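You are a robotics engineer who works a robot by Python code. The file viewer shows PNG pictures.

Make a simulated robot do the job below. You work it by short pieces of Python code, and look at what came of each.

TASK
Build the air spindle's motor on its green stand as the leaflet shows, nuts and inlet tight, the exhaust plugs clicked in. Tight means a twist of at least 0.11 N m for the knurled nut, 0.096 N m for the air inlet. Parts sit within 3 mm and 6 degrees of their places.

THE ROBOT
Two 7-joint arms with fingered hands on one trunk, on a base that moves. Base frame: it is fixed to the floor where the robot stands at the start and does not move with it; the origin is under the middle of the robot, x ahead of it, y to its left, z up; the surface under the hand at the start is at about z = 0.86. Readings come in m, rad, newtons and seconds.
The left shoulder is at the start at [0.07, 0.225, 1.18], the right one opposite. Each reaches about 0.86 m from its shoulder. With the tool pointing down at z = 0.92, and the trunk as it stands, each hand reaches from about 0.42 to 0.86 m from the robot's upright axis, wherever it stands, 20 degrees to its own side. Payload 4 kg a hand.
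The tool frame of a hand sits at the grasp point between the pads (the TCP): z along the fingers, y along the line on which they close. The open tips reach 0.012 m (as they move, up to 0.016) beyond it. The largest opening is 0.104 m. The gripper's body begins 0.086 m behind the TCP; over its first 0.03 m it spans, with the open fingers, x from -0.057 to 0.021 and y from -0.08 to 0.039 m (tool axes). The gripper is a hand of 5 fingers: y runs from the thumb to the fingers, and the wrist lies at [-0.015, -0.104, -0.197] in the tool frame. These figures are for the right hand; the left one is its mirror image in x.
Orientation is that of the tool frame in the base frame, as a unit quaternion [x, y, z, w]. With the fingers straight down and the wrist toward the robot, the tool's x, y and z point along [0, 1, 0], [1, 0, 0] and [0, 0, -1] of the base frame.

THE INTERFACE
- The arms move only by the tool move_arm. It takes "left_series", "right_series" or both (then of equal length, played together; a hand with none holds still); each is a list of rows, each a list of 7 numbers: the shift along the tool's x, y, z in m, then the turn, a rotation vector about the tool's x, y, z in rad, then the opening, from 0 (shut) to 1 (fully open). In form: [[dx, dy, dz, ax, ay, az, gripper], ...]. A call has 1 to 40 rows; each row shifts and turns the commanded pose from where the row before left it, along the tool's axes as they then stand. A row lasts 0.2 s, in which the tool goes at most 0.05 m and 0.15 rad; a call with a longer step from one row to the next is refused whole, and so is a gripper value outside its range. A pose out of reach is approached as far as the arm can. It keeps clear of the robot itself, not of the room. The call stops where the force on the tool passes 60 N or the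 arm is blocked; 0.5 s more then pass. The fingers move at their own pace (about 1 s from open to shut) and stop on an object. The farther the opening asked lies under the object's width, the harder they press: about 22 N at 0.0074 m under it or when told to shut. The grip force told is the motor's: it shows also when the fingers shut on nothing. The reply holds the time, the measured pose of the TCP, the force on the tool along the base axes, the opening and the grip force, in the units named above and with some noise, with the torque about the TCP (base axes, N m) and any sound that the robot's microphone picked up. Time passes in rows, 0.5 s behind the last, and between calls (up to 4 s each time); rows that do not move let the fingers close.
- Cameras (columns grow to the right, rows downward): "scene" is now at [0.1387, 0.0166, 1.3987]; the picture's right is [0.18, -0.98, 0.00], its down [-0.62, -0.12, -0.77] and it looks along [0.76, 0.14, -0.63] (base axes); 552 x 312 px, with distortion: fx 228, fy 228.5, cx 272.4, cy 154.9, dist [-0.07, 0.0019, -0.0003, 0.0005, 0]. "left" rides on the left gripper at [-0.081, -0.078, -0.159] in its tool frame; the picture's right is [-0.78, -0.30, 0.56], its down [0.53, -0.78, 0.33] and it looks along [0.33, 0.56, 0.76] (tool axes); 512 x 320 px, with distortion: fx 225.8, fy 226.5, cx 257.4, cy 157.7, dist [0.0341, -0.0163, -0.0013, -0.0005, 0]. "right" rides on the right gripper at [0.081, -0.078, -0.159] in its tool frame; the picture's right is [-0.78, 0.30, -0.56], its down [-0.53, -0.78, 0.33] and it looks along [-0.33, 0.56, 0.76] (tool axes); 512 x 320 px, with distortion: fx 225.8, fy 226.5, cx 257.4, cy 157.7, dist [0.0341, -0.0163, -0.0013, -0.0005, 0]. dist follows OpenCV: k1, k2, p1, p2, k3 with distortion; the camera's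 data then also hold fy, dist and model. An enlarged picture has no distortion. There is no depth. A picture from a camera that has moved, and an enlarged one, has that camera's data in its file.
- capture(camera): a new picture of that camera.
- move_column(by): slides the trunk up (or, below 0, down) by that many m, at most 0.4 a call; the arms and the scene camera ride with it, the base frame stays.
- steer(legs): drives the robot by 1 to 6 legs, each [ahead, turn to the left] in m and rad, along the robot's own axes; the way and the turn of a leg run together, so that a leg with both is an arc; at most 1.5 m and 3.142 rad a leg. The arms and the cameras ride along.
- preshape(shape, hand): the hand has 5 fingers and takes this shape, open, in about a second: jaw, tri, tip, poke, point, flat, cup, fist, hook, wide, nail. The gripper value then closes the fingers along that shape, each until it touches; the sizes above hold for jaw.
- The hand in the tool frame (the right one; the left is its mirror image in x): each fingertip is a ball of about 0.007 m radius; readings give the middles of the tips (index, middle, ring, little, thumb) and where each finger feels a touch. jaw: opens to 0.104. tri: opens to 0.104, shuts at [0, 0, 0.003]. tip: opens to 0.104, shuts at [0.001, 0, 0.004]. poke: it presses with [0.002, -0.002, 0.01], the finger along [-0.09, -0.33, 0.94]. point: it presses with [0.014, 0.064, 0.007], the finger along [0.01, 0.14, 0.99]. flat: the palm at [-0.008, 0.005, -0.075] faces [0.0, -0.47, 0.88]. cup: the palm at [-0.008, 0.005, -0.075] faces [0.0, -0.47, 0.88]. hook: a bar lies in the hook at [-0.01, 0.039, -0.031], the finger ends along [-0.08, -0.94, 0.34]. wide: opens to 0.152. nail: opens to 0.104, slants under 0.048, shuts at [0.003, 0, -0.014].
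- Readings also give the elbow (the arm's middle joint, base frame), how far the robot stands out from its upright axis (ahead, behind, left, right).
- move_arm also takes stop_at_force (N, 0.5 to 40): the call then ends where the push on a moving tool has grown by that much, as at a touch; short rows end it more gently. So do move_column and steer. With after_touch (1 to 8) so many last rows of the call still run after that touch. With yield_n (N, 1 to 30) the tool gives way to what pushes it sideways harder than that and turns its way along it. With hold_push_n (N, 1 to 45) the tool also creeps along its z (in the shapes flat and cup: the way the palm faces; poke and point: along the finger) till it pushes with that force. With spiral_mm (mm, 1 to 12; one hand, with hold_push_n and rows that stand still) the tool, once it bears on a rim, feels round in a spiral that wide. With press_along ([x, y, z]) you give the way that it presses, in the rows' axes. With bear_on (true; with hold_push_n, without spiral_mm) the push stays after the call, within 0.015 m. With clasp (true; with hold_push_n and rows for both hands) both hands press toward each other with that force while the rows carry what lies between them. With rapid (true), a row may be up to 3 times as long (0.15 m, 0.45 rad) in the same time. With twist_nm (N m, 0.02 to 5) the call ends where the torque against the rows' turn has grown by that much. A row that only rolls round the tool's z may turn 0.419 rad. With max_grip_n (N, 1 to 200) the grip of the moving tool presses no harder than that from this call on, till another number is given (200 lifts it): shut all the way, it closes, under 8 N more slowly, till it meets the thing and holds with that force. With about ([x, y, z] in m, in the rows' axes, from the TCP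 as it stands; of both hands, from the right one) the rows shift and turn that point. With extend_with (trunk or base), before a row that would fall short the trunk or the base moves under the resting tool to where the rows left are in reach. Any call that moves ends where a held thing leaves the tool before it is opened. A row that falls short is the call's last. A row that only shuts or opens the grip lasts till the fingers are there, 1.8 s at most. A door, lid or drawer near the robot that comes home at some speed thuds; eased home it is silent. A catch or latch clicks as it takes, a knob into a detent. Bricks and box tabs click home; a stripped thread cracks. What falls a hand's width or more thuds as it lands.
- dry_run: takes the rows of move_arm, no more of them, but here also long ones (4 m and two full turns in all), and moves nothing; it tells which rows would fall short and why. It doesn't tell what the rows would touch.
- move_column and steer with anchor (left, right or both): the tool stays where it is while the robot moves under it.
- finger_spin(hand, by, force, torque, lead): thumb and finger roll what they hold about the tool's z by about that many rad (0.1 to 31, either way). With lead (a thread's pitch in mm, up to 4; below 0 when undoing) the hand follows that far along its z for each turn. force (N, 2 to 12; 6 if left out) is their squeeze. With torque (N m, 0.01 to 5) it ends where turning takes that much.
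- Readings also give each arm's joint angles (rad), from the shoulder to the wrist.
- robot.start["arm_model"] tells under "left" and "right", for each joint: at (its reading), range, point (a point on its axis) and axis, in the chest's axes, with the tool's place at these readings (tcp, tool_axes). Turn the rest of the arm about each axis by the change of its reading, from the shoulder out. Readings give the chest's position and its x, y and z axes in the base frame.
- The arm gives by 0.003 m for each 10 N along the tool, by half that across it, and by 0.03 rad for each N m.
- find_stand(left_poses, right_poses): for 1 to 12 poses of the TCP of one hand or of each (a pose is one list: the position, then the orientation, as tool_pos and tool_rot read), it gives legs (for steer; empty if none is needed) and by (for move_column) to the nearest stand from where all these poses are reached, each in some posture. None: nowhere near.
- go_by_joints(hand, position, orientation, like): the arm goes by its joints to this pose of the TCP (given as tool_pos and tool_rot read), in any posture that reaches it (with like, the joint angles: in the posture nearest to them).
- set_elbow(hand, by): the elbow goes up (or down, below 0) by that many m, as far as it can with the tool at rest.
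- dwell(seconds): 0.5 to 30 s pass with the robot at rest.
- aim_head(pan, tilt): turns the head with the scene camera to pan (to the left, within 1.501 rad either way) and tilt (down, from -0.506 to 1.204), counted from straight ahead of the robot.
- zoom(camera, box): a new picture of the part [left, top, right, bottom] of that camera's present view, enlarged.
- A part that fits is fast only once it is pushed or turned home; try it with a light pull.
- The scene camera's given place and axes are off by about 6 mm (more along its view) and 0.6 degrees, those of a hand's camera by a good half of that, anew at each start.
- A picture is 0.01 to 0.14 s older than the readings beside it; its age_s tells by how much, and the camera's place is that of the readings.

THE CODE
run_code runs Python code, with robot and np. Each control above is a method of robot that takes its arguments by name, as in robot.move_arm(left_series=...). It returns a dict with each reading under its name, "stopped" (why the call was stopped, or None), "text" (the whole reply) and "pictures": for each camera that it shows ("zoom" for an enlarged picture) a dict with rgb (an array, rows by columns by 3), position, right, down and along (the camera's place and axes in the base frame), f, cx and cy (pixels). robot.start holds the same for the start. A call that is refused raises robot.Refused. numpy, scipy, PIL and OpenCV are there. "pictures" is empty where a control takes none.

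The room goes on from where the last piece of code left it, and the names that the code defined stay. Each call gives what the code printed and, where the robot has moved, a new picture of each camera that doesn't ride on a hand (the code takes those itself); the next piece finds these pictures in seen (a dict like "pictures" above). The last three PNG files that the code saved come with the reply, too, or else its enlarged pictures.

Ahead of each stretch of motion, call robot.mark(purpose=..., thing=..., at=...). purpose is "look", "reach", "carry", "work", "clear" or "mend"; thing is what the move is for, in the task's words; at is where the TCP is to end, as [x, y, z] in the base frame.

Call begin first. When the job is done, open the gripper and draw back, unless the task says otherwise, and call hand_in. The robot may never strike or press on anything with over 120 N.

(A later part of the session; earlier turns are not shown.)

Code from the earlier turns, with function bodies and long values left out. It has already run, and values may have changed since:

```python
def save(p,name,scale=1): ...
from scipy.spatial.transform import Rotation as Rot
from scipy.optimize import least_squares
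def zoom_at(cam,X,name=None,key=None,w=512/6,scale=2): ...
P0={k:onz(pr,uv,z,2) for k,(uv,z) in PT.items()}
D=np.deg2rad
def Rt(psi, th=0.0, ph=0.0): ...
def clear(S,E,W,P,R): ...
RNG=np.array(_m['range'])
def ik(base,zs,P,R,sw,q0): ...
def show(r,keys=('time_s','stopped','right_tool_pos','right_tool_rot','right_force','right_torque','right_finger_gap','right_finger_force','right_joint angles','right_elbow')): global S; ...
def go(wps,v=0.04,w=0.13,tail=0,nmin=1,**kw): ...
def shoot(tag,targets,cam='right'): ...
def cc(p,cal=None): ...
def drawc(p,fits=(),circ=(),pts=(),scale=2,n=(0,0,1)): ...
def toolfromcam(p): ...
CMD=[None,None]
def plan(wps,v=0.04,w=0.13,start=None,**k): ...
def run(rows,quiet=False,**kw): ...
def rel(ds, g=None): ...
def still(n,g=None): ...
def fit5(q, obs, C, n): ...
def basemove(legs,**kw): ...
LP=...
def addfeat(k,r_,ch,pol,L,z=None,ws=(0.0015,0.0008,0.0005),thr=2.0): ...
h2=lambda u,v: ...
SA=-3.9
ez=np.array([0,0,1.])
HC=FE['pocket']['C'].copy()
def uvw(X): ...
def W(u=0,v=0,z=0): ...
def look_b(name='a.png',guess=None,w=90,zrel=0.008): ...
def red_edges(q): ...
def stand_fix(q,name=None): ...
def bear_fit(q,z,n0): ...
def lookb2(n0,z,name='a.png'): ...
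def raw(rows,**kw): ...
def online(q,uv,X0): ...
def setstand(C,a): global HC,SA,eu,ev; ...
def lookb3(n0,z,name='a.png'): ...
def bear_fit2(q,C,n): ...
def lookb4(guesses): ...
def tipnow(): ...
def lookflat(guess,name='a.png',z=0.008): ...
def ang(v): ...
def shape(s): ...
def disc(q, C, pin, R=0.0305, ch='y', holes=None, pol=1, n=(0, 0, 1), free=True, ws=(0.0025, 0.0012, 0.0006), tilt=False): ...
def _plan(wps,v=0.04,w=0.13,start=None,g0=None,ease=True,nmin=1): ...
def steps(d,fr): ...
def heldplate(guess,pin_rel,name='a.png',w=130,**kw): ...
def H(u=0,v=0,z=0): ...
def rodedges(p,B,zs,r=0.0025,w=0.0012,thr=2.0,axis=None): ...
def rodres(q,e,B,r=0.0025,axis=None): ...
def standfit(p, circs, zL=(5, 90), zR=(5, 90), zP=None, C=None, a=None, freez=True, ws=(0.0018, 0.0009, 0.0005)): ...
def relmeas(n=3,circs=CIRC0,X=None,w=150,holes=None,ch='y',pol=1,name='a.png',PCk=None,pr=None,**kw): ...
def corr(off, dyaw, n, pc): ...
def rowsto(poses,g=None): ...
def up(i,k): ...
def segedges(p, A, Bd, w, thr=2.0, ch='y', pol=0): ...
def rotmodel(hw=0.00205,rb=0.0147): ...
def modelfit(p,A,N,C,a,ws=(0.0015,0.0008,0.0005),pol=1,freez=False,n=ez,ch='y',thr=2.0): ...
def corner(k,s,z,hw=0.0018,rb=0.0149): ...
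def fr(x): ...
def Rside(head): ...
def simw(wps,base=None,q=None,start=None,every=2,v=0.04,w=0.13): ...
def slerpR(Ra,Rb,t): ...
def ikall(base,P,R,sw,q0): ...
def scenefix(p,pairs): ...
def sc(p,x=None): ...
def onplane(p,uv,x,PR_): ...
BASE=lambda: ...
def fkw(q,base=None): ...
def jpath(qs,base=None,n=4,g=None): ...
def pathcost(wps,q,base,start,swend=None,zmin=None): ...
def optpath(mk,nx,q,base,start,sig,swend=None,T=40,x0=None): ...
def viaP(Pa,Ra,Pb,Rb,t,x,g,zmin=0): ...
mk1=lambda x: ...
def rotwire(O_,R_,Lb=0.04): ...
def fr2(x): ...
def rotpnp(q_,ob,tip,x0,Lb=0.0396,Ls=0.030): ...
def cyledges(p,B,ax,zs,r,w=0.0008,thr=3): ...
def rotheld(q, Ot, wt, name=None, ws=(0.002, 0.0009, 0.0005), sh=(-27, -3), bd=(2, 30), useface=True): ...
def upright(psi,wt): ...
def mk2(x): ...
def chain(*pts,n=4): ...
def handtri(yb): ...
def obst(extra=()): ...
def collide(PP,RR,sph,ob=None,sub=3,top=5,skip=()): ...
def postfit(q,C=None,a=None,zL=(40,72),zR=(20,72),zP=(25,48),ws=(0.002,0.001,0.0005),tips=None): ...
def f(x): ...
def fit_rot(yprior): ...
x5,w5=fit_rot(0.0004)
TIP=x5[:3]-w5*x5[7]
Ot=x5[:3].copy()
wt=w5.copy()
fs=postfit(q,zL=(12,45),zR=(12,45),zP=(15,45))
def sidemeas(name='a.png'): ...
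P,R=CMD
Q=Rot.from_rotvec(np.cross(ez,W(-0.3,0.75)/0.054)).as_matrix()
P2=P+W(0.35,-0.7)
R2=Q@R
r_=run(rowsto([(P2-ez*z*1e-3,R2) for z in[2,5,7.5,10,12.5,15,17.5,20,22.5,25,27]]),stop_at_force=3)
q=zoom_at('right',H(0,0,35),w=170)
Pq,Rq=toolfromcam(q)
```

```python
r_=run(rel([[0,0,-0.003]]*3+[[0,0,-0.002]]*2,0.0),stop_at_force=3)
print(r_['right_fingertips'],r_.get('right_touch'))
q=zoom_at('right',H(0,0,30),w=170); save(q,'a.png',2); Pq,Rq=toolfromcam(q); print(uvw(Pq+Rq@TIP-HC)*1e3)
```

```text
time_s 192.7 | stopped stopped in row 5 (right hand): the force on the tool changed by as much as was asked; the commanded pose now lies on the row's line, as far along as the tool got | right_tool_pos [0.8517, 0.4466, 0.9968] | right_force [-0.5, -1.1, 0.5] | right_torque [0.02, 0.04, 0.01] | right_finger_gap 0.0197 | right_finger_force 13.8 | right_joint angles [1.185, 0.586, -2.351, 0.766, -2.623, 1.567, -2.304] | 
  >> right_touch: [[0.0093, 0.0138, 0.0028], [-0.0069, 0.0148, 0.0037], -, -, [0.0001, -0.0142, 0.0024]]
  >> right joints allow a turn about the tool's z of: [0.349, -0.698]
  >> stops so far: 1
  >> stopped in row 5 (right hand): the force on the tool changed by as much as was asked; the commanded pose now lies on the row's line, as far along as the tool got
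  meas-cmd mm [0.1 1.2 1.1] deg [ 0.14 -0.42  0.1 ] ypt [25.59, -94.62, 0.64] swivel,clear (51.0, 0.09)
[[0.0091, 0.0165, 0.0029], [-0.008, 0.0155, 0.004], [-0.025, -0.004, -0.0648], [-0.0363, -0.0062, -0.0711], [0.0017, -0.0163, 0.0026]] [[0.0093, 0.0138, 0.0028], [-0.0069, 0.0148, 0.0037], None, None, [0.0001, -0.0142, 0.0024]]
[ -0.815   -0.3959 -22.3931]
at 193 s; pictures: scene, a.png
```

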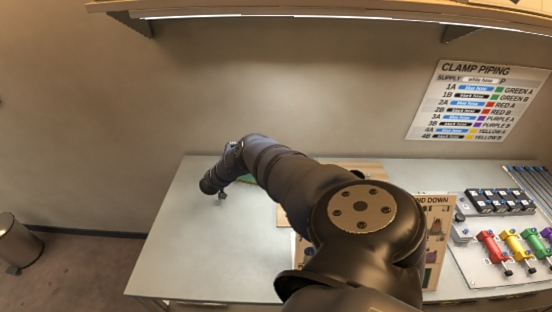

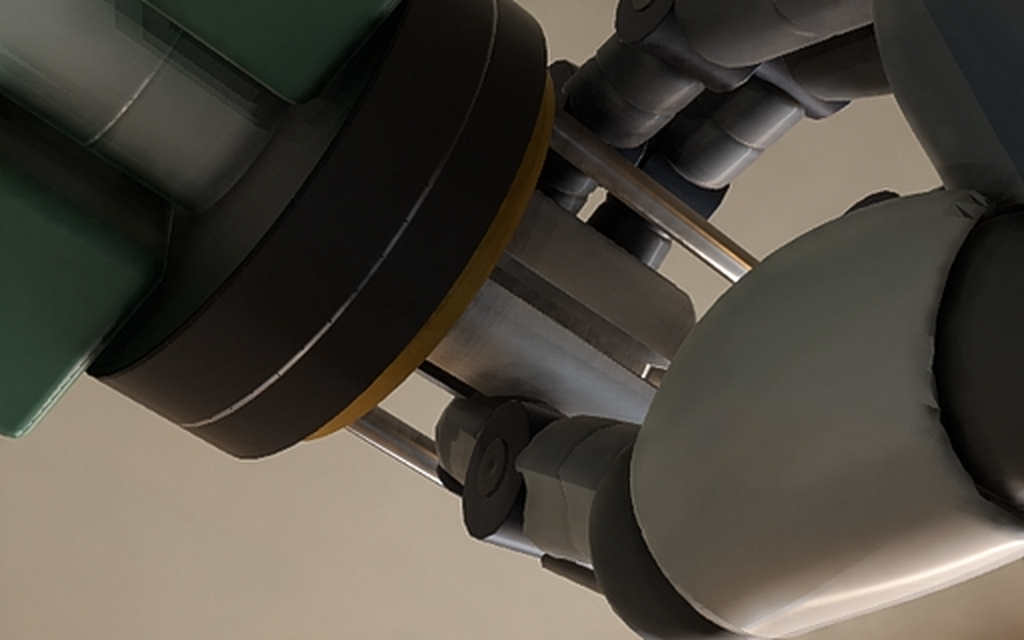

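```python
robot.mark(purpose='clear',thing='rotor',at=[float(x) for x in H(0,0,125)])
r_=run(still(1,0.038)); print(r_['right_fingertips'],r_.get('right_touch'))
bk=-CMD[1][:,2]*0.003; bk[2]=0
r_=run(rel([bk+[0,0,0.004]]+[[0,0,0.005]]*3,0.038),stop_at_force=4); print(r_['right_fingertips'],r_.get('right_touch'))
if not r_['stopped'] and np.linalg.norm(r_['right_force'])<3:
    r_=run(rel([[0,0,0.012],[0,0,0.02],[0,0,0.025],[0,0,0.02]],0.038))
q=zoom_at('right',H(0,0,45),w=200); 
save({'rgb':drawc(q,circ=[(H(0,0,5.3),0.0148),(H(0,0,45),0.0148),(H(0,0,65),0.003),(H(0,0,5.3),0.03)])},'a.png')
```

```text
time_s 194.2 | stopped None | right_tool_pos [0.8525, 0.4475, 0.9974] | right_force [0.0, 0.2, -0.4] | right_torque [-0.01, 0.0, 0.02] | right_finger_gap 0.0368 | right_finger_force 0.1 | right_joint angles [1.185, 0.583, -2.349, 0.761, -2.623, 1.567, -2.306] | 
  >> right_mean force: [-0.26, -0.28, 0.2]
  >> right joints allow a turn about the tool's z of: [0.349, -0.698]
  >> stops so far: 1
  meas-cmd mm [0.9 2.1 0.6] deg [ 0.11 -0.3   0.2 ] ypt [25.69, -94.59, 0.75] swivel,clear (50.8, 0.09)
[[0.0086, 0.0255, 0.0034], [-0.0092, 0.027, 0.0039], [-0.0253, -0.0072, -0.056], [-0.0357, -0.0083, -0.0621], [-0.0009, -0.0268, 0.003]] None
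time_s 195.5 | stopped None | right_tool_pos [0.8503, 0.4493, 1.0172] | right_force [0.4, -0.1, -0.3] | right_torque [0.01, 0.03, 0.03] | right_finger_gap 0.0365 | right_finger_force 0.0 | right_joint angles [1.251, 0.623, -2.361, 0.862, -2.632, 1.609, -2.313] | 
  >> right joints allow a turn about the tool's z of: [0.524, -0.698]
  >> stops so far: 1
  meas-cmd mm [-0.   1.2  1.4] deg [ 0.07 -0.37  0.16] ypt [25.65, -94.66, 0.71] swivel,clear (49.6, 0.102)
[[0.0086, 0.0255, 0.0034], [-0.0092, 0.027, 0.0039], [-0.0253, -0.0072, -0.056], [-0.0357, -0.0083, -0.0621], [-0.0009, -0.0268, 0.003]] None
time_s 196.8 | stopped None | right_tool_pos [0.8506, 0.4504, 1.093] | right_force [0.3, -1.0, -1.1] | right_torque [0.01, -0.02, -0.01] | right_finger_gap 0.0365 | right_finger_force 0.1 | right_joint angles [1.485, 0.749, -2.405, 1.145, -2.667, 1.716, -2.375] | 
  >> right joints allow a turn about the tool's z of: [1.047, -0.524]
  >> stops so far: 1
  meas-cmd mm [0.3 2.3 0.2] deg [ 0.15 -0.24  0.16] ypt [25.65, -94.52, 0.79] swivel,clear (45.1, 0.144)
at 197 s; pictures: scene, a.png
```

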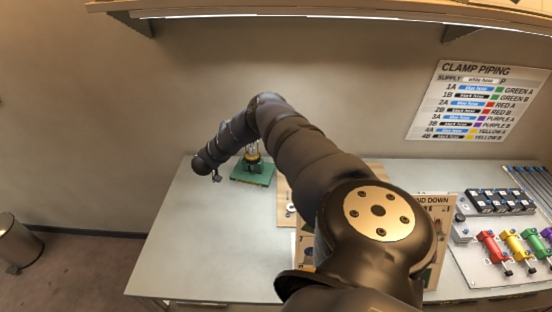

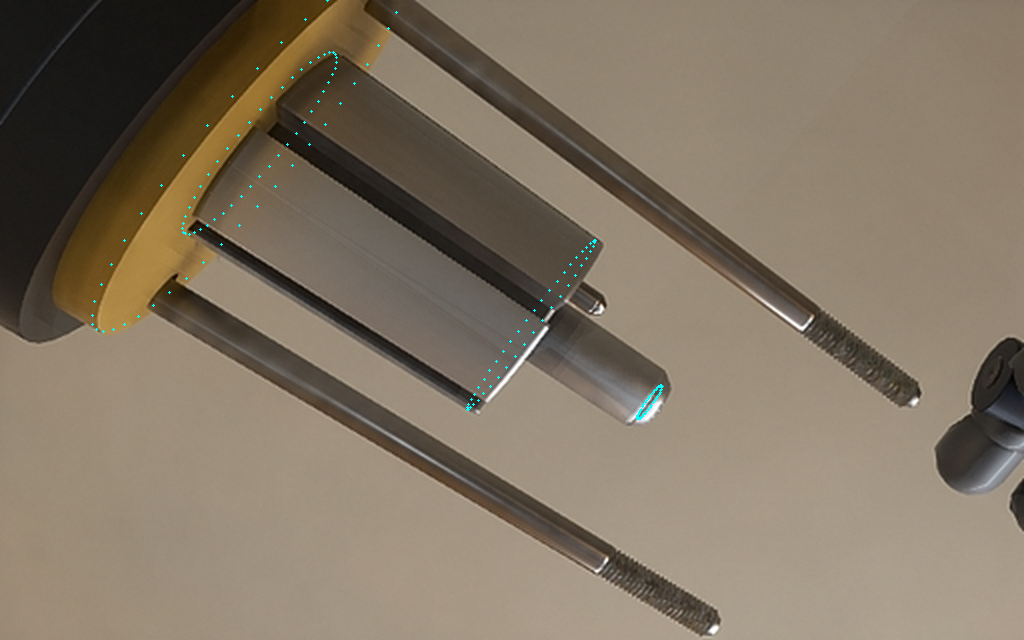

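```python
CY=np.array([0.6134,-0.0673,0.9079]); cya=-113.0
RG=Rt(cya-58,6); PG=CY-ez*0.007; Ppre=PG+ez*0.045
for hd in(57.4,45,35):
    for sw in(20,40,60):
        qq_,e,c,E=ikall((0.0425,0.353,hd,1.352),PG,RG,sw,np.array([1.1,1.8,-1.7,1.2,-1.5,1.6,0.])); print(hd,sw,qq_.round(2),'e %.4f clr %.3f'%(e,c),E.round(2))
print(LP.min(0),LP.max(0),len(LP))
st=(CMD[0].copy(),CMD[1].copy()); q0=np.array(S['right_joint angles'])
P1=st[0]+W(-45,0,12); Rm=Rt(-45,-20)
def mk3(x): return [(P1,slerpR(st[1],Rm,0.12),0.038),(np.array([0.74,0.30,1.09])+x[:3],Rot.from_rotvec(x[3:6]).as_matrix()@Rm,0.078),(np.array([0.68,0.05,1.02])+x[6:9],Rot.from_rotvec(x[9:12]).as_matrix()@Rt(-125),0.078),(Ppre,RG,0.078),(PG,RG,0.078)]
x3,i3=optpath(mk3,12,q0,BASE(),st,np.array(([.015]*3+[.1]*3)*2),T=40)
oo=simw(mk3(x3),every=2); rows,PP,RR=plan(mk3(x3)); print(collide(PP,RR,handtri(46),top=6,skip=('cyl',)))
```

```text
57.4 20 [ 2.13  2.09 -2.56  0.89 -1.7   1.63 -0.16] e 0.0000 clr 0.032 [0.45 0.03 1.26]
57.4 40 [ 1.97  1.97 -2.74  0.89 -1.39  1.48 -0.16] e 0.0000 clr 0.056 [0.47 0.04 1.29]
57.4 60 [ 1.84  1.83 -2.93  0.89 -1.07  1.34 -0.22] e 0.0000 clr 0.077 [0.5  0.06 1.31]
45 20 [ 2.56  1.88 -3.04  0.95 -1.65  1.65 -0.04] e 0.0000 clr 0.033 [ 0.45 -0.01  1.26]
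45 40 [ 2.61  1.73 -3.41  0.95 -1.34  1.48 -0.06] e 0.0000 clr 0.059 [0.47 0.   1.29]
45 60 [ 0.82  1.51 -1.93  0.95 -1.02  1.33 -0.12] e 0.0000 clr 0.080 [0.5  0.03 1.32]
35 20 [ 3.46  1.85 -3.98  0.93 -1.6   1.66  0.01] e 0.0000 clr 0.033 [ 0.45 -0.02  1.26]
35 40 [ 0.91  1.34 -1.72  0.93 -1.29  1.5  -0.01] e 0.0000 clr 0.058 [ 0.47 -0.01  1.29]
35 60 [ 1.39  1.26 -2.51  0.93 -0.97  1.35 -0.08] e 0.0000 clr 0.077 [0.5  0.02 1.32]
[ 0.35  -0.104  0.865] [0.521 0.318 1.126] 720
173 13.61 {'n': 35, 'mg': np.float64(0.13), 'elb': np.float64(-0.031), 'clr': np.float64(0.014), 'err': np.float64(0.0), 'wall': np.float64(0.073), 'sw': 7, 'q': array([ 2.23,  2.17, -2.44,  0.9 , -1.91,  1.73, -0.18])} [ 0.067 -0.057  0.01  -0.015  0.018  0.414 -0.002  0.006 -0.042 -0.236 -0.257  0.025]
0 [0.833 0.455 1.098]   q [ 1.51  0.75 -2.37  1.19 -2.63  1.78 -2.35] sw 42 clr 0.149 err 0.0000 elbow [0.59 0.38 1.32]
2 [0.807 0.459 1.105]   q [ 1.54  0.77 -2.26  1.23 -2.53  1.88 -2.22] sw 35 clr 0.155 err 0.0000 elbow [0.59 0.38 1.33]
4 [0.807 0.428 1.104]   q [ 1.58  0.91 -2.17  1.32 -2.47  1.87 -2.09] sw 29 clr 0.159 err 0.0000 elbow [0.6  0.34 1.34]
6 [0.807 0.377 1.103]   q [ 1.64  1.12 -2.11  1.46 -2.44  1.83 -1.97] sw 22 clr 0.165 err 0.0000 elbow [0.6  0.27 1.35]
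8 [0.807 0.318 1.102]   q [ 1.71  1.36 -2.05  1.58 -2.41  1.75 -1.9 ] sw 16 clr 0.165 err 0.0000 elbow [0.59 0.19 1.35]
10 [0.807 0.265 1.101]   q [ 1.77  1.59 -1.99  1.63 -2.36  1.65 -1.89] sw 9 clr 0.160 err 0.0000 elbow [0.56 0.12 1.35]
12 [0.806 0.229 1.098]   q [ 1.8   1.71 -1.97  1.64 -2.34  1.61 -1.79] sw 6 clr 0.153 err 0.0000 elbow [0.53 0.09 1.34]
14 [0.798 0.201 1.088]   q [ 1.79  1.75 -2.    1.65 -2.36  1.67 -1.55] sw 7 clr 0.149 err 0.0000 elbow [0.53 0.08 1.33]
16 [0.783 0.176 1.072]   q [ 1.79  1.78 -2.05  1.67 -2.37  1.72 -1.28] sw 9 clr 0.141 err 0.0000 elbow [0.52 0.07 1.33]
18 [0.764 0.153 1.052]   q [ 1.79  1.81 -2.12  1.68 -2.34  1.75 -0.99] sw 11 clr 0.128 err 0.0000 elbow [0.51 0.06 1.33]
20 [0.741 0.13  1.03 ]   q [ 1.8   1.85 -2.2   1.69 -2.3   1.77 -0.71] sw 14 clr 0.111 err 0.0000 elbow [0.5  0.06 1.32]
22 [0.718 0.107 1.009]   q [ 1.83  1.89 -2.27  1.7  -2.26  1.77 -0.45] sw 15 clr 0.094 err 0.0000 elbow [0.49 0.05 1.32]
24 [0.695 0.081 0.99 ]   q [ 1.87  1.96 -2.33  1.69 -2.23  1.76 -0.22] sw 15 clr 0.076 err 0.0000 elbow [0.48 0.04 1.31]
26 [0.675 0.051 0.976]   q [ 1.91  2.05 -2.35  1.65 -2.2   1.75 -0.06] sw 13 clr 0.061 err 0.0000 elbow [0.46 0.02 1.29]
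28 [0.651 0.007 0.969]   q [ 1.93  2.14 -2.29  1.52 -2.1   1.77 -0.07] sw 10 clr 0.055 err 0.0000 elbow [0.43 0.01 1.28]
30 [ 0.627 -0.04   0.962]   q [ 1.95  2.2  -2.23  1.34 -2.    1.79 -0.12] sw 8 clr 0.049 err 0.0000 elbow [0.41 0.   1.27]
32 [ 0.614 -0.067  0.949]   q [ 2.04  2.2  -2.24  1.09 -1.91  1.82 -0.14] sw 6 clr 0.041 err 0.0000 elbow [0.42 0.01 1.26]
34 [ 0.613 -0.067  0.901]   q [ 2.23  2.17 -2.43  0.9  -1.92  1.74 -0.18] sw 6 clr 0.013 err 0.0000 elbow [0.44 0.03 1.23]
[('sleeve', np.float64(17.7), 29, [0.0, -47.0, 3.0]), ('table', np.float64(21.5), 35, [-9.0, 46.0, 4.0]), ('rodL', np.float64(27.6), 2, [9.0, 46.0, 4.0]), ('rodR', np.float64(35.6), 6, [9.0, 46.0, 4.0]), ('inlet', np.float64(45.7), 35, [2.0, -62.0, -38.0]), ('pin', np.float64(68.3), 1, [9.0, 46.0, 4.0])]
at 197 s; pictures: none, as the robot has not moved
```

```python
def ikb(base,P,R,sw,q0):
    q,e,s_,c=ik(base[:3],base[3],P,R,sw,np.array(q0,float)); E=fkw(q,base)[2][3]; return q,e,s_,c,E
def bestik(base,P,R,q0,sws=(10,25,40,55,70)):
    best=None
    for sw in sws:
        q,e,s_,c,E=ikb(base,P,R,sw,q0); mg=np.minimum(q-RNG[:,0],RNG[:,1]-q).min(); top=(1.39 if E[0]>0.53 else 1.43)-E[2]
        sc_=min(c/0.08,mg/0.3,1+top/0.02,1.2)-e*300
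        if best is None or sc_>best[0]+0.01: best=(sc_,q,round(s_),c,E,e)
    return best
tests={'cyl':(PG,RG,[1.2,1.5,-2.0,0.9,-1.2,1.4,0]),'cylS':(H(0,0,42),Rt(SA-58,6),[1.2,1.0,-1.7,1.0,-1.6,1.2,-1]),'cylShi':(H(0,0,150),Rt(SA-58,6),[1.2,1.0,-1.7,1.0,-1.6,1.2,-1]),
 'v1':([0.622,0.2,0.906],Rt(-184),[1.2,1.7,-1.9,1.4,-1.4,1.5,0.3]),'v5':([0.612,0.055,0.906],Rt(-184),[1.2,1.7,-1.9,1.2,-1.4,1.5,0.3]),
 'S-17':(H(0,0,80),Rt(-17),[1.2,1.2,-1.5,1.3,-1.9,0.9,-1.8]),'S-71':(H(0,0,80),Rt(-71),[1.2,1.0,-1.5,1.0,-1.6,1.2,-1.2]),'S+37':(H(0,0,80),Rt(37),[1.2,1.4,-1.4,1.3,-1.9,0.7,-2.6])}
for hd,zc in[(57.4,1.352),(48,1.352),(40,1.352),(48,1.39)]:
    print('heading',hd,zc)
    for k,(P_,R_,q_) in tests.items():
        b=bestik((0.0425,0.353,hd,zc),np.array(P_),R_,q_); print('   %-7s score %.2f'%(k,b[0]),b[1].round(2),'sw',b[2],'clr %.3f'%b[3],b[4].round(2))
```

```text
heading 57.4 1.352
   cyl     score -5.61 [-1.14  1.22  0.28  0.84 -1.3   1.46 -0.19] sw 46 clr 0.061 [0.48 0.05 1.29]
   cylS    score 1.20 [ 1.28  0.97 -1.6   0.89 -2.08  1.62 -0.8 ] sw 10 clr 0.118 [0.59 0.31 1.29]
   cylShi  score 1.08 [ 1.82  1.   -2.21  1.03 -1.77  1.65 -0.79] sw 25 clr 0.192 [0.6  0.31 1.39]
   v1      score 1.20 [-0.59  1.64 -0.45  1.34 -0.73  1.19  0.35] sw 55 clr 0.114 [0.56 0.13 1.35]
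   v5      score 1.20 [ 0.92  1.67 -2.18  1.14 -0.62  1.22 -0.03] sw 70 clr 0.106 [0.54 0.09 1.35]
   S-17    score 1.20 [ 1.32  1.31 -1.6   1.39 -2.26  1.24 -1.55] sw 10 clr 0.145 [0.59 0.21 1.33]
   S-71    score 1.20 [ 1.57  0.95 -2.04  0.87 -1.8   1.58 -0.94] sw 25 clr 0.159 [0.6  0.33 1.34]
   S+37    score 0.72 [ 0.89  1.47 -1.16  1.35 -1.8   0.68 -2.79] sw 10 clr 0.144 [0.57 0.15 1.33]
heading 48 1.352
   cyl     score 0.94 [-0.75  1.48 -0.28  0.95 -1.12  1.37 -0.12] sw 55 clr 0.076 [0.49 0.03 1.31]
   cylS    score 1.20 [ 1.34  0.64 -1.67  0.61 -2.07  1.58 -0.89] sw 10 clr 0.109 [0.57 0.33 1.29]
   cylShi  score 1.17 [ 1.69  0.7  -2.08  0.8  -1.77  1.66 -0.87] sw 25 clr 0.184 [0.58 0.32 1.37]
   v1      score 1.20 [ 1.31  1.4  -2.14  1.3  -0.92  1.31  0.5 ] sw 40 clr 0.099 [0.54 0.09 1.32]
   v5      score 0.97 [-0.84  1.46  0.02  1.16 -1.06  1.43  0.23] sw 40 clr 0.077 [0.49 0.03 1.31]
   S-17    score 1.20 [ 1.43  1.03 -1.71  1.25 -2.23  1.23 -1.57] sw 10 clr 0.142 [0.58 0.21 1.32]
   S-71    score 1.19 [ 1.42  0.63 -1.7   0.58 -2.03  1.65 -1.08] sw 10 clr 0.128 [0.57 0.34 1.31]
   S+37    score 0.84 [ 1.73  1.15 -2.2   1.24 -1.59  0.53 -2.75] sw 25 clr 0.176 [0.58 0.17 1.36]
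heading 40 1.352
   cyl     score 0.94 [ 1.14  1.42 -2.17  0.95 -1.08  1.38 -0.07] sw 55 clr 0.075 [0.49 0.01 1.31]
   cylS    score -7.86 [ 1.33  0.24 -1.61  0.13 -2.15  1.47 -1.1 ] sw 10 clr 0.106 [0.52 0.38 1.27]
   cylShi  score 1.20 [ 1.6   0.38 -2.02  0.45 -1.77  1.64 -1.03] sw 25 clr 0.167 [0.55 0.35 1.35]
   v1      score 1.05 [ 1.42  1.17 -2.25  1.22 -0.87  1.32  0.51] sw 40 clr 0.096 [0.54 0.09 1.32]
   v5      score 0.96 [ 1.03  1.42 -1.85  1.13 -1.02  1.43  0.26] sw 40 clr 0.077 [0.49 0.01 1.31]
   S-17    score 1.20 [ 1.45  0.78 -1.74  1.09 -2.2   1.21 -1.62] sw 10 clr 0.138 [0.57 0.22 1.32]
   S-71    score -10.82 [ 1.4   0.25 -1.62  0.13 -2.13  1.55 -1.27] sw 10 clr 0.125 [0.53 0.38 1.3 ]
   S+37    score 0.61 [ 1.64  0.92 -2.1   1.11 -1.51  0.54 -2.82] sw 25 clr 0.170 [0.57 0.17 1.36]
heading 48 1.39
   cyl     score 1.09 [ 0.43  1.41 -1.7   0.8  -0.87  1.26 -0.22] sw 70 clr 0.087 [0.51 0.06 1.32]
   cylS    score 1.20 [ 1.26  0.55 -1.64  0.45 -2.09  1.5  -0.93] sw 10 clr 0.125 [0.56 0.36 1.3 ]
   cylShi  score 1.02 [ 1.49  0.71 -1.73  0.76 -2.03  1.7  -0.89] sw 10 clr 0.183 [0.58 0.31 1.37]
   v1      score 1.20 [ 0.96  1.33 -1.83  1.19 -0.94  1.29  0.46] sw 40 clr 0.102 [0.54 0.1  1.33]
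   v5      score 1.20 [ 0.55  1.46 -1.6   1.04 -0.84  1.3   0.11] sw 55 clr 0.097 [0.52 0.06 1.34]
   S-17    score 1.20 [ 1.32  1.   -1.65  1.19 -2.28  1.18 -1.55] sw 10 clr 0.161 [0.58 0.22 1.34]
   S-71    score 1.20 [ 1.34  0.56 -1.67  0.45 -2.05  1.57 -1.11] sw 10 clr 0.146 [0.56 0.36 1.32]
   S+37    score 0.85 [ 1.56  1.14 -2.07  1.19 -1.63  0.48 -2.75] sw 25 clr 0.190 [0.58 0.17 1.38]
at 197 s; pictures: none, as the robot has not moved
```

```python
def jcheck(qa,qb,base,sph,n=16,skip=(),ob=None):
    F=[fkw(np.array(qa)+(np.array(qb)-np.array(qa))*t,base) for t in np.linspace(0,1,n+1)]
    PP=np.array([f[0] for f in F]); RR=np.array([f[1] for f in F])
    d=PP[-1]-PP[0]; d/=np.linalg.norm(d); dev=np.linalg.norm(np.cross(PP-PP[0],d),axis=1).max()
    print('joint line: dev %.3f zmin %.3f zmax %.3f leaflet %.3f elbow max'%(dev,PP[:,2].min(),PP[:,2].max(),min(clear(f[2][1],f[2][3],f[2][5],f[0],f[1]) for f in F)),max((f[2][3] for f in F),key=lambda e:e[2]).round(2),collide(PP,RR,sph,ob=ob,sub=2,top=4,skip=skip)); return PP,RR
def Rmid(): return slerpR(st[1],Rt(-45,-20),0.25)
w1=[(st[0]+W(-30,0,10),slerpR(st[1],Rt(-45,-20),0.08),0.038),(st[0]+W(-60,-25,10),Rmid(),0.078)]
oo=simw(w1,every=1); rows,PP,RR=plan(w1); print(collide(PP,RR,handtri(46),top=3)); qa=oo[-1][0]
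B40=(0.0425,0.353,40.0,1.352)
for hd in(57,52,46,40):
    f=fkw(qa,(0.0425,0.353,hd,1.352)); print(hd,f[0].round(3),round(clear(f[2][1],f[2][3],f[2][5],f[0],f[1]),3),collide([f[0]]*2,[f[1]]*2,handtri(46),top=2))
Ppre=PG+ez*0.07
for sw in(45,55):
    qb,e,s_,c,E=ikb(B40,Ppre,RG,sw,[1.2,1.5,-2.0,1.1,-1.1,1.4,0]); print(qb.round(2),e,s_,c,E.round(2))
    PPj,RRj=jcheck(qa,qb,B40,handtri(46)); simw([(PG,RG,0.078)],base=B40,q=qb,start=(Ppre,RG),every=3)
print(PPj[::2].round(3))
```

```text
0 [0.838 0.454 1.098]   q [ 1.5   0.75 -2.38  1.18 -2.64  1.77 -2.36] sw 43 clr 0.148 err 0.0000 elbow [0.59 0.38 1.32]
1 [0.818 0.458 1.103]   q [ 1.52  0.75 -2.33  1.21 -2.59  1.85 -2.3 ] sw 39 clr 0.152 err 0.0000 elbow [0.59 0.39 1.32]
2 [0.802 0.456 1.103]   q [ 1.52  0.76 -2.28  1.24 -2.55  1.91 -2.23] sw 36 clr 0.153 err 0.0000 elbow [0.59 0.38 1.33]
3 [0.79  0.449 1.103]   q [ 1.53  0.79 -2.24  1.27 -2.51  1.95 -2.16] sw 33 clr 0.153 err 0.0000 elbow [0.59 0.37 1.33]
4 [0.786 0.443 1.103]   q [ 1.54  0.81 -2.22  1.29 -2.49  1.97 -2.12] sw 32 clr 0.153 err 0.0000 elbow [0.59 0.37 1.33]
[('rodL', np.float64(29.1), 2, [9.0, 46.0, 4.0]), ('rodR', np.float64(42.5), 5, [9.0, 46.0, 4.0]), ('pin', np.float64(68.5), 1, [9.0, 46.0, 4.0])]
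57 [0.786 0.439 1.104] 0.154 [('rodR', np.float64(41.3), 1, [9.0, 46.0, 4.0]), ('rodL', np.float64(41.6), 1, [9.0, 54.0, -9.0])]
52 [0.79  0.374 1.104] 0.141 [('rodR', np.float64(41.5), 1, [10.0, 58.0, -31.0]), ('rodL', np.float64(56.2), 1, [10.0, 45.0, -59.0])]
46 [0.789 0.296 1.104] 0.12 [('rodR', np.float64(62.7), 1, [10.0, 30.0, -80.0]), ('rodL', np.float64(95.5), 1, [-15.0, -15.0, -112.0])]
40 [0.778 0.218 1.104] 0.106 [('rodR', np.float64(87.4), 1, [81.0, -78.0, -159.0]), ('housing', np.float64(98.4), 1, [81.0, -78.0, -159.0])]
[-0.29  1.64 -0.55  1.14 -1.2   1.51 -0.  ] 2.962251786256054e-12 44.99999999594069 0.0978557902690088 [ 0.47 -0.01  1.36]
joint line: dev 0.150 zmin 0.877 zmax 1.104 leaflet 0.020 elbow max [ 0.47 -0.01  1.36] [('sleeve', np.float64(-13.7), 9, [81.0, -78.0, -159.0]), ('v5', np.float64(-10.3), 10, [3.0, -64.0, -45.0]), ('v4', np.float64(-9.5), 9, [3.0, -60.0, -52.0]), ('v3', np.float64(-8.7), 8, [3.0, -60.0, -52.0])]
0 [ 0.613 -0.067  0.936]   q [-0.22  1.48 -0.48  1.06 -1.39  1.57  0.01] sw 34 clr 0.075 err 0.0000 elbow [ 0.46 -0.02  1.31]
1 [ 0.613 -0.067  0.901]   q [-0.1   1.35 -0.48  0.95 -1.54  1.61 -0.01] sw 26 clr 0.041 err 0.0000 elbow [ 0.45 -0.01  1.27]
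[-0.65  1.72 -0.34  1.14 -1.05  1.42 -0.04] 3.1178546786427927e-10 54.9999998576049 0.0978557902690088 [0.48 0.   1.38]
joint line: dev 0.161 zmin 0.866 zmax 1.104 leaflet 0.005 elbow max [0.48 0.   1.38] [('sleeve', np.float64(-17.8), 9, [81.0, -78.0, -159.0]), ('table', np.float64(-8.1), 7, [9.0, 52.0, -6.0]), ('v3', np.float64(-5.4), 6, [3.0, -54.0, -68.0]), ('v4', np.float64(-4.1), 7, [3.0, -50.0, -75.0])]
0 [ 0.613 -0.067  0.936]   q [-1.15  1.73  0.13  1.06 -0.99  1.36 -0.08] sw 56 clr 0.113 err 0.0281 elbow [0.49 0.01 1.36]
1 [ 0.613 -0.067  0.901]   q [-1.15  1.86  0.06  1.01 -0.71  1.22 -0.19] sw 62 clr 0.131 err 0.1233 elbow [0.52 0.04 1.37]
[[ 0.778  0.218  1.104]
 [ 0.71   0.166  0.987]
 [ 0.635  0.113  0.912]
 [ 0.572  0.063  0.875]
 [ 0.534  0.015  0.866]
 [ 0.523 -0.03   0.88 ]
 [ 0.537 -0.065  0.909]
 [ 0.571 -0.08   0.943]
 [ 0.613 -0.067  0.971]]
at 197 s; pictures: none, as the robot has not moved
```

```python
Ppre=PG+ez*0.05
RES={}
for hd,zc in((38,1.352),(38,1.39)):
    B_=(0.0425,0.353,hd,zc); Pa,Ra,_=fkw(qa,B_)
    def mk4(x,Pa=Pa,Ra=Ra): return [viaP(Pa,Ra,Ppre,RG,0.35,x[:6],0.078,1.04),viaP(Pa,Ra,Ppre,RG,0.7,x[6:12],0.078,1.0),(Ppre,RG,0.078),(PG,RG,0.078)]
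    x4,i4=optpath(mk4,12,qa,B_,(Pa,Ra),np.array(([.02]*3+[.15]*3)*2),T=45,swend=40); RES[(hd,zc)]=(x4,mk4,Pa,Ra)
    oo=simw(mk4(x4),base=B_,q=qa,start=(Pa,Ra),every=3); rows,PP,RR=plan(mk4(x4),start=(Pa,Ra)); print(collide(PP,RR,handtri(46),top=4,skip=('cyl',)))
```

```text
334 8.72 {'n': 28, 'mg': np.float64(0.11), 'elb': np.float64(-0.054), 'clr': np.float64(0.056), 'err': np.float64(0.0), 'wall': np.float64(0.023), 'sw': 51, 'q': array([ 1.09,  1.38, -2.06,  0.94, -1.14,  1.41, -0.05])} [ 0.156 -0.096 -0.079  0.332 -0.158  0.888  0.028 -0.023 -0.121  0.014 -0.077  0.971]
0 [0.791 0.173 1.098]   q [ 1.53  0.85 -2.21  1.26 -2.52  1.9  -2.09] sw 32 clr 0.111 err 0.0000 elbow [0.56 0.17 1.33]
3 [0.857 0.067 1.068]   q [ 1.5   1.06 -2.18  1.15 -2.63  1.51 -1.83] sw 33 clr 0.125 err 0.0000 elbow [0.55 0.1  1.33]
6 [0.873 0.008 1.043]   q [ 1.45  1.25 -2.14  1.19 -2.74  1.24 -1.47] sw 33 clr 0.113 err 0.0000 elbow [0.52 0.05 1.33]
9 [ 0.807 -0.004  1.021]   q [ 1.4   1.31 -2.1   1.34 -2.63  1.49 -1.14] sw 32 clr 0.093 err 0.0000 elbow [0.51 0.03 1.32]
12 [ 0.697 -0.011  1.003]   q [ 1.36  1.44 -2.07  1.62 -2.46  1.73 -0.73] sw 30 clr 0.056 err 0.0000 elbow [ 0.48 -0.    1.33]
15 [ 0.664 -0.023  0.991]   q [ 1.33  1.43 -2.03  1.54 -2.19  1.77 -0.48] sw 31 clr 0.066 err 0.0000 elbow [ 0.48 -0.    1.33]
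18 [ 0.64  -0.04   0.984]   q [ 1.32  1.46 -2.    1.44 -1.95  1.76 -0.29] sw 31 clr 0.079 err 0.0000 elbow [ 0.48 -0.01  1.33]
21 [ 0.623 -0.056  0.976]   q [ 1.3   1.5  -1.98  1.31 -1.7   1.7  -0.14] sw 32 clr 0.089 err 0.0000 elbow [ 0.47 -0.02  1.33]
24 [ 0.614 -0.066  0.961]   q [ 1.26  1.52 -1.99  1.16 -1.42  1.6  -0.02] sw 36 clr 0.093 err 0.0000 elbow [ 0.46 -0.02  1.33]
27 [ 0.613 -0.067  0.901]   q [ 1.09  1.38 -2.06  0.94 -1.14  1.41 -0.05] sw 51 clr 0.070 err 0.0000 elbow [0.49 0.01 1.31]
[('wall', np.float64(14.9), 6, [10.0, 60.0, -38.0]), ('table', np.float64(21.5), 28, [-9.0, 46.0, 4.0]), ('sleeve', np.float64(29.3), 13, [0.0, -47.0, 3.0]), ('inlet', np.float64(45.7), 28, [2.0, -62.0, -38.0])]
297 8.07 {'n': 28, 'mg': np.float64(0.11), 'elb': np.float64(-0.019), 'clr': np.float64(0.066), 'err': np.float64(0.0), 'wall': np.float64(0.03), 'sw': 45, 'q': array([ 0.66,  1.29, -1.57,  0.79, -1.24,  1.43, -0.08])} [ 0.148 -0.017 -0.04   0.229  0.198  1.012  0.035 -0.018 -0.066 -0.084 -0.351 -0.002]
0 [0.787 0.179 1.128]   q [ 1.52  0.84 -2.21  1.27 -2.52  1.89 -2.07] sw 32 clr 0.127 err 0.0000 elbow [0.56 0.18 1.37]
3 [0.858 0.1   1.052]   q [ 1.39  0.99 -2.18  1.12 -2.65  1.4  -1.79] sw 37 clr 0.124 err 0.0000 elbow [0.55 0.13 1.34]
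6 [0.861 0.067 1.031]   q [ 1.29  0.98 -2.13  0.99 -2.61  1.38 -1.52] sw 38 clr 0.115 err 0.0000 elbow [0.55 0.13 1.33]
9 [0.841 0.048 1.023]   q [ 1.2   0.88 -2.04  0.77 -2.46  1.52 -1.33] sw 37 clr 0.104 err 0.0000 elbow [0.55 0.15 1.3 ]
12 [0.808 0.035 1.018]   q [ 1.14  0.84 -1.94  0.62 -2.32  1.66 -1.13] sw 34 clr 0.097 err 0.0000 elbow [0.55 0.16 1.29]
15 [0.768 0.023 1.014]   q [ 1.12  0.88 -1.83  0.61 -2.18  1.8  -0.87] sw 30 clr 0.100 err 0.0000 elbow [0.54 0.15 1.29]
18 [0.725 0.008 1.008]   q [ 1.08  1.01 -1.7   0.74 -2.02  1.88 -0.54] sw 26 clr 0.107 err 0.0000 elbow [0.53 0.11 1.3 ]
21 [ 0.682 -0.017  0.996]   q [ 0.99  1.19 -1.58  0.88 -1.79  1.84 -0.22] sw 25 clr 0.111 err 0.0000 elbow [0.51 0.06 1.31]
24 [ 0.623 -0.06   0.97 ]   q [ 0.81  1.42 -1.54  1.02 -1.45  1.61 -0.03] sw 36 clr 0.105 err 0.0000 elbow [ 0.48 -0.    1.34]
27 [ 0.613 -0.067  0.901]   q [ 0.67  1.29 -1.58  0.79 -1.24  1.43 -0.08] sw 45 clr 0.067 err 0.0000 elbow [0.48 0.02 1.3 ]
[('table', np.float64(21.5), 28, [-9.0, 46.0, 4.0]), ('wall', np.float64(24.0), 6, [10.0, 60.0, -38.0]), ('sleeve', np.float64(28.7), 22, [0.0, -47.0, 3.0]), ('inlet', np.float64(45.7), 28, [2.0, -62.0, -38.0])]
at 197 s; pictures: none, as the robot has not moved
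```

```python
for hd in(38,31,24):
    B_=(0.0425,0.353,hd,1.352); Pa,Ra,_=fkw(qa,B_)
    w_=[viaP(Pa,Ra,Ppre,RG,0.5,np.array([0.02,0,0.0,0,0,0.0]),0.078,1.04),(Ppre,RG,0.078),(PG,RG,0.078)]
    print(hd,Pa.round(3),pathcost(w_,qa,B_,(Pa,Ra)))
    oo=simw(w_,base=B_,q=qa,start=(Pa,Ra),every=5); rows,PP,RR=plan(w_,start=(Pa,Ra)); print(collide(PP,RR,handtri(46),top=3,skip=('cyl',)))
for hd in(36,32,28,24): f=fkw(qa,(0.0425,0.353,hd,1.352)); print(hd,round(clear(f[2][1],f[2][3],f[2][5],f[0],f[1]),3))
```

```text
38 [0.773 0.193 1.104] (np.float64(22.216755584682208), {'n': 24, 'mg': np.float64(0.0), 'elb': np.float64(-0.058), 'clr': np.float64(0.075), 'err': np.float64(0.0151), 'wall': np.float64(0.059), 'sw': 56, 'q': array([ 1.27,  1.36, -2.31,  0.94, -1.05,  1.37, -0.07])})
0 [0.771 0.187 1.101]   q [ 1.52  0.8  -2.21  1.26 -2.48  1.99 -2.08] sw 32 clr 0.103 err 0.0000 elbow [0.56 0.19 1.33]
5 [0.747 0.127 1.074]   q [ 1.44  0.71 -2.38  0.87 -2.08  2.01 -1.59] sw 47 clr 0.109 err 0.0082 elbow [0.56 0.22 1.3 ]
10 [0.716 0.067 1.043]   q [ 1.36  0.73 -2.49  0.56 -1.62  2.01 -1.19] sw 58 clr 0.102 err 0.0044 elbow [0.56 0.2  1.28]
15 [ 0.664 -0.006  1.013]   q [ 1.45  1.07 -2.41  0.79 -1.39  1.93 -0.58] sw 51 clr 0.125 err 0.0000 elbow [0.54 0.1  1.32]
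20 [ 0.616 -0.064  0.969]   q [ 1.55  1.46 -2.35  1.06 -1.3   1.64 -0.09] sw 41 clr 0.104 err 0.0000 elbow [ 0.48 -0.01  1.34]
23 [ 0.613 -0.067  0.901]   q [ 1.32  1.35 -2.4   0.94 -1.02  1.36 -0.08] sw 58 clr 0.077 err 0.0000 elbow [0.49 0.02 1.32]
[('table', np.float64(21.5), 24, [-9.0, 46.0, 4.0]), ('sleeve', np.float64(39.5), 16, [0.0, -47.0, 3.0]), ('inlet', np.float64(45.7), 24, [2.0, -62.0, -38.0])]
31 [0.748 0.105 1.104] (np.float64(21.957218346319646), {'n': 24, 'mg': np.float64(0.0), 'elb': np.float64(-0.058), 'clr': np.float64(0.059), 'err': np.float64(0.0122), 'wall': np.float64(0.061), 'sw': 43, 'q': array([ 1.16,  1.23, -2.03,  0.89, -1.22,  1.49, -0.02])})
0 [0.747 0.101 1.101]   q [ 1.52  0.8  -2.21  1.25 -2.48  1.99 -2.08] sw 32 clr 0.100 err 0.0000 elbow [0.54 0.13 1.33]
5 [0.729 0.061 1.074]   q [ 1.41  0.67 -2.29  0.8  -2.14  2.01 -1.66] sw 43 clr 0.099 err 0.0073 elbow [0.54 0.16 1.3 ]
10 [0.703 0.022 1.042]   q [ 1.26  0.61 -2.33  0.32 -1.76  2.01 -1.35] sw 52 clr 0.070 err 0.0055 elbow [0.53 0.18 1.25]
15 [ 0.658 -0.027  1.013]   q [ 1.37  0.92 -2.26  0.64 -1.47  1.98 -0.66] sw 45 clr 0.106 err 0.0000 elbow [0.52 0.08 1.3 ]
20 [ 0.616 -0.065  0.969]   q [ 1.43  1.29 -2.16  1.   -1.32  1.69 -0.07] sw 37 clr 0.097 err 0.0000 elbow [ 0.47 -0.02  1.33]
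23 [ 0.613 -0.067  0.901]   q [ 1.23  1.22 -2.16  0.89 -1.16  1.46 -0.03] sw 47 clr 0.063 err 0.0000 elbow [ 0.48 -0.    1.3 ]
[('table', np.float64(21.5), 24, [-9.0, 46.0, 4.0]), ('sleeve', np.float64(45.1), 15, [0.0, -47.0, 3.0]), ('inlet', np.float64(45.7), 24, [2.0, -62.0, -38.0])]
24 [0.713 0.021 1.104] (np.float64(171.65336376315554), {'n': 23, 'mg': np.float64(0.0), 'elb': np.float64(-0.094), 'clr': np.float64(-0.046), 'err': np.float64(1.1566), 'wall': np.float64(0.07), 'sw': 67, 'q': array([-1.15, -0.4 , -2.57,  0.03, -2.86, -2.01,  3.  ])})
0 [0.712 0.019 1.101]   q [ 1.51  0.79 -2.2   1.24 -2.48  1.99 -2.08] sw 32 clr 0.090 err 0.0000 elbow [0.51 0.07 1.33]
5 [ 0.701 -0.003  1.073]   q [ 1.37  0.62 -2.21  0.71 -2.19  2.01 -1.7 ] sw 39 clr 0.085 err 0.0059 elbow [0.52 0.12 1.29]
10 [ 0.683 -0.024  1.039]   q [ 1.19  0.45 -2.15  0.03 -1.92  2.01 -1.47] sw -137 clr 0.043 err 0.0081 elbow [0.5  0.17 1.23]
15 [ 0.643 -0.051  1.008]   q [-1.15 -0.4  -2.57  0.03 -2.86 -2.01  3.  ] sw 67 clr -0.047 err 1.1452 elbow [-0.11  0.19  1.25]
20 [ 0.613 -0.067  0.954]   q [-1.15 -0.4  -2.57  0.03 -2.86 -2.01  3.  ] sw 67 clr -0.046 err 1.1390 elbow [-0.11  0.19  1.25]
22 [ 0.613 -0.067  0.901]   q [-1.15 -0.4  -2.57  0.03 -2.86 -2.01  3.  ] sw 67 clr -0.041 err 1.1566 elbow [-0.11  0.19  1.25]
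[('table', np.float64(21.5), 23, [-9.0, 46.0, 4.0]), ('inlet', np.float64(45.7), 23, [2.0, -62.0, -38.0]), ('sleeve', np.float64(56.9), 13, [0.0, -51.0, -6.0])]
36 0.102
32 0.1
28 0.096
24 0.089
at 197 s; pictures: none, as the robot has not moved
```

```python
for (Pe,Re) in[(np.array([0.80,0.40,1.10]),Rt(-5,-25)),(np.array([0.80,0.40,1.09]),Rt(-25,-10))]:
    w1=[(st[0]+W(-20,0,14),slerpR(st[1],Re,0.2),0.038),(Pe,Re,0.078)]
    oo=simw(w1,every=4); rows,PP,RR=plan(w1); print(collide(PP,RR,handtri(46),top=3)); qa=oo[-1][0]
    for hd in(40,34):
        B_=(0.0425,0.353,hd,1.352); Pa,Ra,_=fkw(qa,B_)
        w_=[viaP(Pa,Ra,Ppre,RG,0.5,np.array([0.02,0,0.0,0,0,0.0]),0.078,1.03),(Ppre,RG,0.078),(PG,RG,0.078)]
        print(hd,Pa.round(3),pathcost(w_,qa,B_,(Pa,Ra))[1])
        oo=simw(w_,base=B_,q=qa,start=(Pa,Ra),every=5); rows,PP,RR=plan(w_,start=(Pa,Ra)); print(collide(PP,RR,handtri(46),top=3,skip=('cyl',)))
```

```text
0 [0.845 0.451 1.097]   q [ 1.51  0.76 -2.38  1.18 -2.64  1.73 -2.36] sw 43 clr 0.149 err 0.0000 elbow [0.59 0.38 1.32]
4 [0.819 0.452 1.107]   q [ 1.62  0.9  -2.19  1.33 -2.48  1.77 -2.17] sw 28 clr 0.165 err 0.0000 elbow [0.6  0.34 1.35]
8 [0.803 0.428 1.104]   q [ 1.69  1.14 -2.03  1.5  -2.34  1.7  -1.96] sw 17 clr 0.173 err 0.0000 elbow [0.6  0.26 1.36]
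11 [0.8 0.4 1.1]   q [ 1.73  1.33 -1.96  1.6  -2.27  1.58 -1.86] sw 11 clr 0.171 err 0.0000 elbow [0.59 0.2  1.36]
[('rodR', np.float64(29.0), 11, [9.0, 46.0, 4.0]), ('rodL', np.float64(33.5), 1, [9.0, 48.0, 1.0]), ('pin', np.float64(68.2), 1, [9.0, 46.0, 4.0])]
40 [0.779 0.173 1.101] {'n': 23, 'mg': np.float64(0.17), 'elb': np.float64(-0.062), 'clr': np.float64(0.075), 'err': np.float64(0.0), 'wall': np.float64(0.095), 'sw': 55, 'q': array([ 1.14,  1.42, -2.17,  0.95, -1.08,  1.38, -0.07])}
0 [0.777 0.167 1.098]   q [ 1.72  1.33 -1.97  1.59 -2.27  1.6  -1.81] sw 12 clr 0.167 err 0.0000 elbow [0.52 0.04 1.36]
5 [0.75  0.109 1.064]   q [ 1.61  1.32 -1.98  1.47 -2.17  1.78 -1.27] sw 17 clr 0.149 err 0.0000 elbow [0.52 0.05 1.35]
10 [0.715 0.051 1.029]   q [ 1.49  1.34 -1.97  1.3  -1.94  1.83 -0.79] sw 22 clr 0.135 err 0.0000 elbow [0.51 0.04 1.34]
15 [ 0.656 -0.022  1.001]   q [ 1.4   1.5  -1.97  1.25 -1.68  1.77 -0.35] sw 28 clr 0.117 err 0.0000 elbow [ 0.48 -0.    1.34]
20 [ 0.613 -0.067  0.954]   q [ 1.29  1.57 -2.07  1.11 -1.29  1.54 -0.01] sw 41 clr 0.095 err 0.0000 elbow [ 0.46 -0.02  1.34]
22 [ 0.613 -0.067  0.901]   q [ 1.14  1.42 -2.17  0.95 -1.08  1.38 -0.07] sw 55 clr 0.075 err 0.0000 elbow [0.49 0.01 1.31]
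[('table', np.float64(21.5), 23, [-9.0, 46.0, 4.0]), ('sleeve', np.float64(44.7), 15, [0.0, -47.0, 3.0]), ('inlet', np.float64(45.7), 23, [2.0, -62.0, -38.0])]
34 [0.756 0.097 1.101] {'n': 22, 'mg': np.float64(0.18), 'elb': np.float64(-0.062), 'clr': np.float64(0.062), 'err': np.float64(0.0), 'wall': np.float64(0.1), 'sw': 45, 'q': array([ 1.09,  1.31, -1.98,  0.92, -1.22,  1.47, -0.02])}
0 [0.755 0.093 1.098]   q [ 1.72  1.33 -1.97  1.58 -2.26  1.6  -1.81] sw 12 clr 0.159 err 0.0000 elbow [ 0.48 -0.    1.36]
5 [0.732 0.051 1.062]   q [ 1.6   1.27 -1.97  1.42 -2.15  1.77 -1.26] sw 17 clr 0.142 err 0.0000 elbow [0.5  0.01 1.35]
10 [0.7   0.009 1.025]   q [ 1.46  1.26 -1.94  1.22 -1.91  1.83 -0.77] sw 22 clr 0.126 err 0.0000 elbow [0.5  0.02 1.33]
15 [ 0.642 -0.044  0.996]   q [ 1.36  1.39 -1.91  1.18 -1.64  1.78 -0.29] sw 26 clr 0.108 err 0.0000 elbow [ 0.47 -0.02  1.33]
20 [ 0.613 -0.067  0.924]   q [ 1.16  1.37 -1.96  0.99 -1.27  1.52  0.01] sw 40 clr 0.073 err 0.0000 elbow [ 0.47 -0.02  1.31]
21 [ 0.613 -0.067  0.901]   q [ 1.09  1.31 -1.97  0.92 -1.22  1.47 -0.02] sw 45 clr 0.062 err 0.0000 elbow [ 0.48 -0.01  1.3 ]
[('table', np.float64(21.5), 22, [-9.0, 46.0, 4.0]), ('inlet', np.float64(45.7), 22, [2.0, -62.0, -38.0]), ('sleeve', np.float64(49.2), 14, [0.0, -47.0, 3.0])]
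0 [0.846 0.451 1.096]   q [ 1.5   0.76 -2.38  1.16 -2.64  1.73 -2.35] sw 43 clr 0.148 err 0.0000 elbow [0.59 0.38 1.32]
4 [0.823 0.453 1.107]   q [ 1.58  0.86 -2.17  1.24 -2.48  1.8  -2.11] sw 29 clr 0.161 err 0.0000 elbow [0.59 0.35 1.34]
8 [0.807 0.438 1.104]   q [ 1.63  1.05 -1.99  1.38 -2.33  1.78 -1.81] sw 18 clr 0.167 err 0.0000 elbow [0.6  0.29 1.35]
12 [0.8   0.406 1.092]   q [ 1.65  1.34 -1.87  1.56 -2.21  1.61 -1.53] sw 10 clr 0.166 err 0.0000 elbow [0.59 0.2  1.35]
13 [0.8  0.4  1.09]   q [ 1.65  1.38 -1.86  1.58 -2.19  1.58 -1.5 ] sw 9 clr 0.166 err 0.0000 elbow [0.58 0.19 1.35]
[('rodR', np.float64(28.4), 13, [9.0, 46.0, 4.0]), ('rodL', np.float64(33.8), 1, [9.0, 50.0, -2.0]), ('pin', np.float64(68.2), 1, [9.0, 46.0, 4.0])]
40 [0.779 0.173 1.091] {'n': 20, 'mg': np.float64(0.23), 'elb': np.float64(-0.068), 'clr': np.float64(0.075), 'err': np.float64(0.0), 'wall': np.float64(0.102), 'sw': 55, 'q': array([ 1.13,  1.42, -2.16,  0.95, -1.08,  1.38, -0.07])}
0 [0.777 0.166 1.088]   q [ 1.64  1.38 -1.86  1.57 -2.19  1.6  -1.44] sw 10 clr 0.163 err 0.0000 elbow [0.51 0.03 1.35]
5 [0.744 0.098 1.055]   q [ 1.55  1.39 -1.89  1.46 -2.06  1.75 -0.94] sw 15 clr 0.148 err 0.0000 elbow [0.51 0.03 1.34]
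10 [0.697 0.027 1.019]   q [ 1.45  1.46 -1.91  1.32 -1.81  1.77 -0.48] sw 21 clr 0.130 err 0.0000 elbow [0.49 0.01 1.34]
15 [ 0.626 -0.054  0.982]   q [ 1.35  1.6  -1.99  1.23 -1.5   1.64 -0.11] sw 32 clr 0.100 err 0.0000 elbow [ 0.46 -0.02  1.34]
19 [ 0.613 -0.067  0.901]   q [ 1.13  1.42 -2.16  0.95 -1.08  1.38 -0.07] sw 55 clr 0.075 err 0.0000 elbow [0.49 0.01 1.31]
[('table', np.float64(21.5), 20, [-9.0, 46.0, 4.0]), ('inlet', np.float64(45.7), 20, [2.0, -62.0, -38.0]), ('sleeve', np.float64(48.4), 14, [0.0, -47.0, 3.0])]
34 [0.756 0.097 1.091] {'n': 19, 'mg': np.float64(0.23), 'elb': np.float64(-0.068), 'clr': np.float64(0.062), 'err': np.float64(0.0), 'wall': np.float64(0.107), 'sw': 45, 'q': array([ 1.09,  1.31, -1.97,  0.92, -1.22,  1.47, -0.02])}
0 [0.754 0.092 1.088]   q [ 1.64  1.37 -1.86  1.56 -2.18  1.6  -1.44] sw 10 clr 0.156 err 0.0000 elbow [ 0.48 -0.01  1.35]
5 [0.726 0.043 1.053]   q [ 1.54  1.33 -1.88  1.41 -2.04  1.75 -0.92] sw 15 clr 0.140 err 0.0000 elbow [ 0.48 -0.    1.34]
10 [ 0.681 -0.01   1.015]   q [ 1.42  1.36 -1.88  1.25 -1.78  1.78 -0.45] sw 21 clr 0.121 err 0.0000 elbow [ 0.48 -0.01  1.33]
15 [ 0.618 -0.064  0.97 ]   q [ 1.28  1.46 -1.91  1.15 -1.45  1.65 -0.03] sw 31 clr 0.094 err 0.0000 elbow [ 0.45 -0.04  1.33]
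18 [ 0.613 -0.067  0.901]   q [ 1.09  1.31 -1.97  0.92 -1.22  1.47 -0.02] sw 44 clr 0.062 err 0.0000 elbow [ 0.48 -0.01  1.3 ]
[('table', np.float64(21.5), 19, [-9.0, 46.0, 4.0]), ('inlet', np.float64(45.7), 19, [2.0, -62.0, -38.0]), ('sleeve', np.float64(53.0), 12, [0.0, -47.0, 3.0])]
at 197 s; pictures: none, as the robot has not moved
```

```python
robot.mark(purpose='reach',thing='grey cylinder',at=[float(x) for x in PG])
r_=go(w1)
qrot=zoom_at('right',H(0,0,50),w=110,key='15_rotor'); save(qrot,'a.png',2)
shoot('15',{'n1':P0['n1'],'purple':np.array([0.8215,0.2463,0.8775]),'white':np.array([0.645,0.29,0.878])})
assert not r_['stopped']
r_=basemove([[0,D(40)-S['robot x, y, heading'][2]]])
assert not r_['stopped']
w_=[viaP(CMD[0],CMD[1],Ppre,RG,0.5,np.array([0.02,0,0.0,0,0,0.0]),0.078,1.03),(Ppre,RG,0.078)]
print(pathcost(w_+[(PG,RG,0.078)],np.array(S['right_joint angles']),BASE(),(CMD[0].copy(),CMD[1].copy()))[1])
```

```text
time_s 200.1 | stopped None | right_tool_pos [0.7985, 0.3992, 1.0907] | right_force [-0.2, 0.0, -0.4] | right_torque [0.03, -0.03, 0.02] | right_finger_gap 0.0793 | right_finger_force 0.1 | right_joint angles [1.641, 1.377, -1.848, 1.574, -2.187, 1.583, -1.496] | 
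  >> right joints allow a turn about the tool's z of: [1.571, -1.222]
  >> stops so far: 1
  meas-cmd mm [-1.5 -0.8  0.7] deg [ 0.03  0.05 -0.59] ypt [-25.59, -10.0, 0.06] swivel,clear (9.2, 0.165)
time_s 201.9 | stopped None | right_tool_pos [0.7799, 0.1734, 1.0922] | right_tool_rot [0.912, 0.4, -0.082, 0.035] | right_force [0.8, -0.6, 0.7] | right_torque [0.04, 0.0, -0.01] | right_finger_gap 0.0793 | right_finger_force 0.1 | right_joint angles [1.641, 1.375, -1.847, 1.573, -2.189, 1.587, -1.497] | right_elbow [0.5121, 0.0346, 1.3512] | 
  >> stops so far: 1
  base [0.0382, 0.3566, 0.699] 40.0 chest [0.0432, 0.3528, 1.3514] (9.2, 0.165) (np.float64(-42.67), np.float64(-10.16), np.float64(0.08))
{'n': 20, 'mg': np.float64(0.22), 'elb': np.float64(-0.069), 'clr': np.float64(0.075), 'err': np.float64(0.0), 'wall': np.float64(0.101), 'sw': 55, 'q': array([ 1.13,  1.42, -2.16,  0.96, -1.09,  1.38, -0.07])}
at 202 s; pictures: scene, a.png
```

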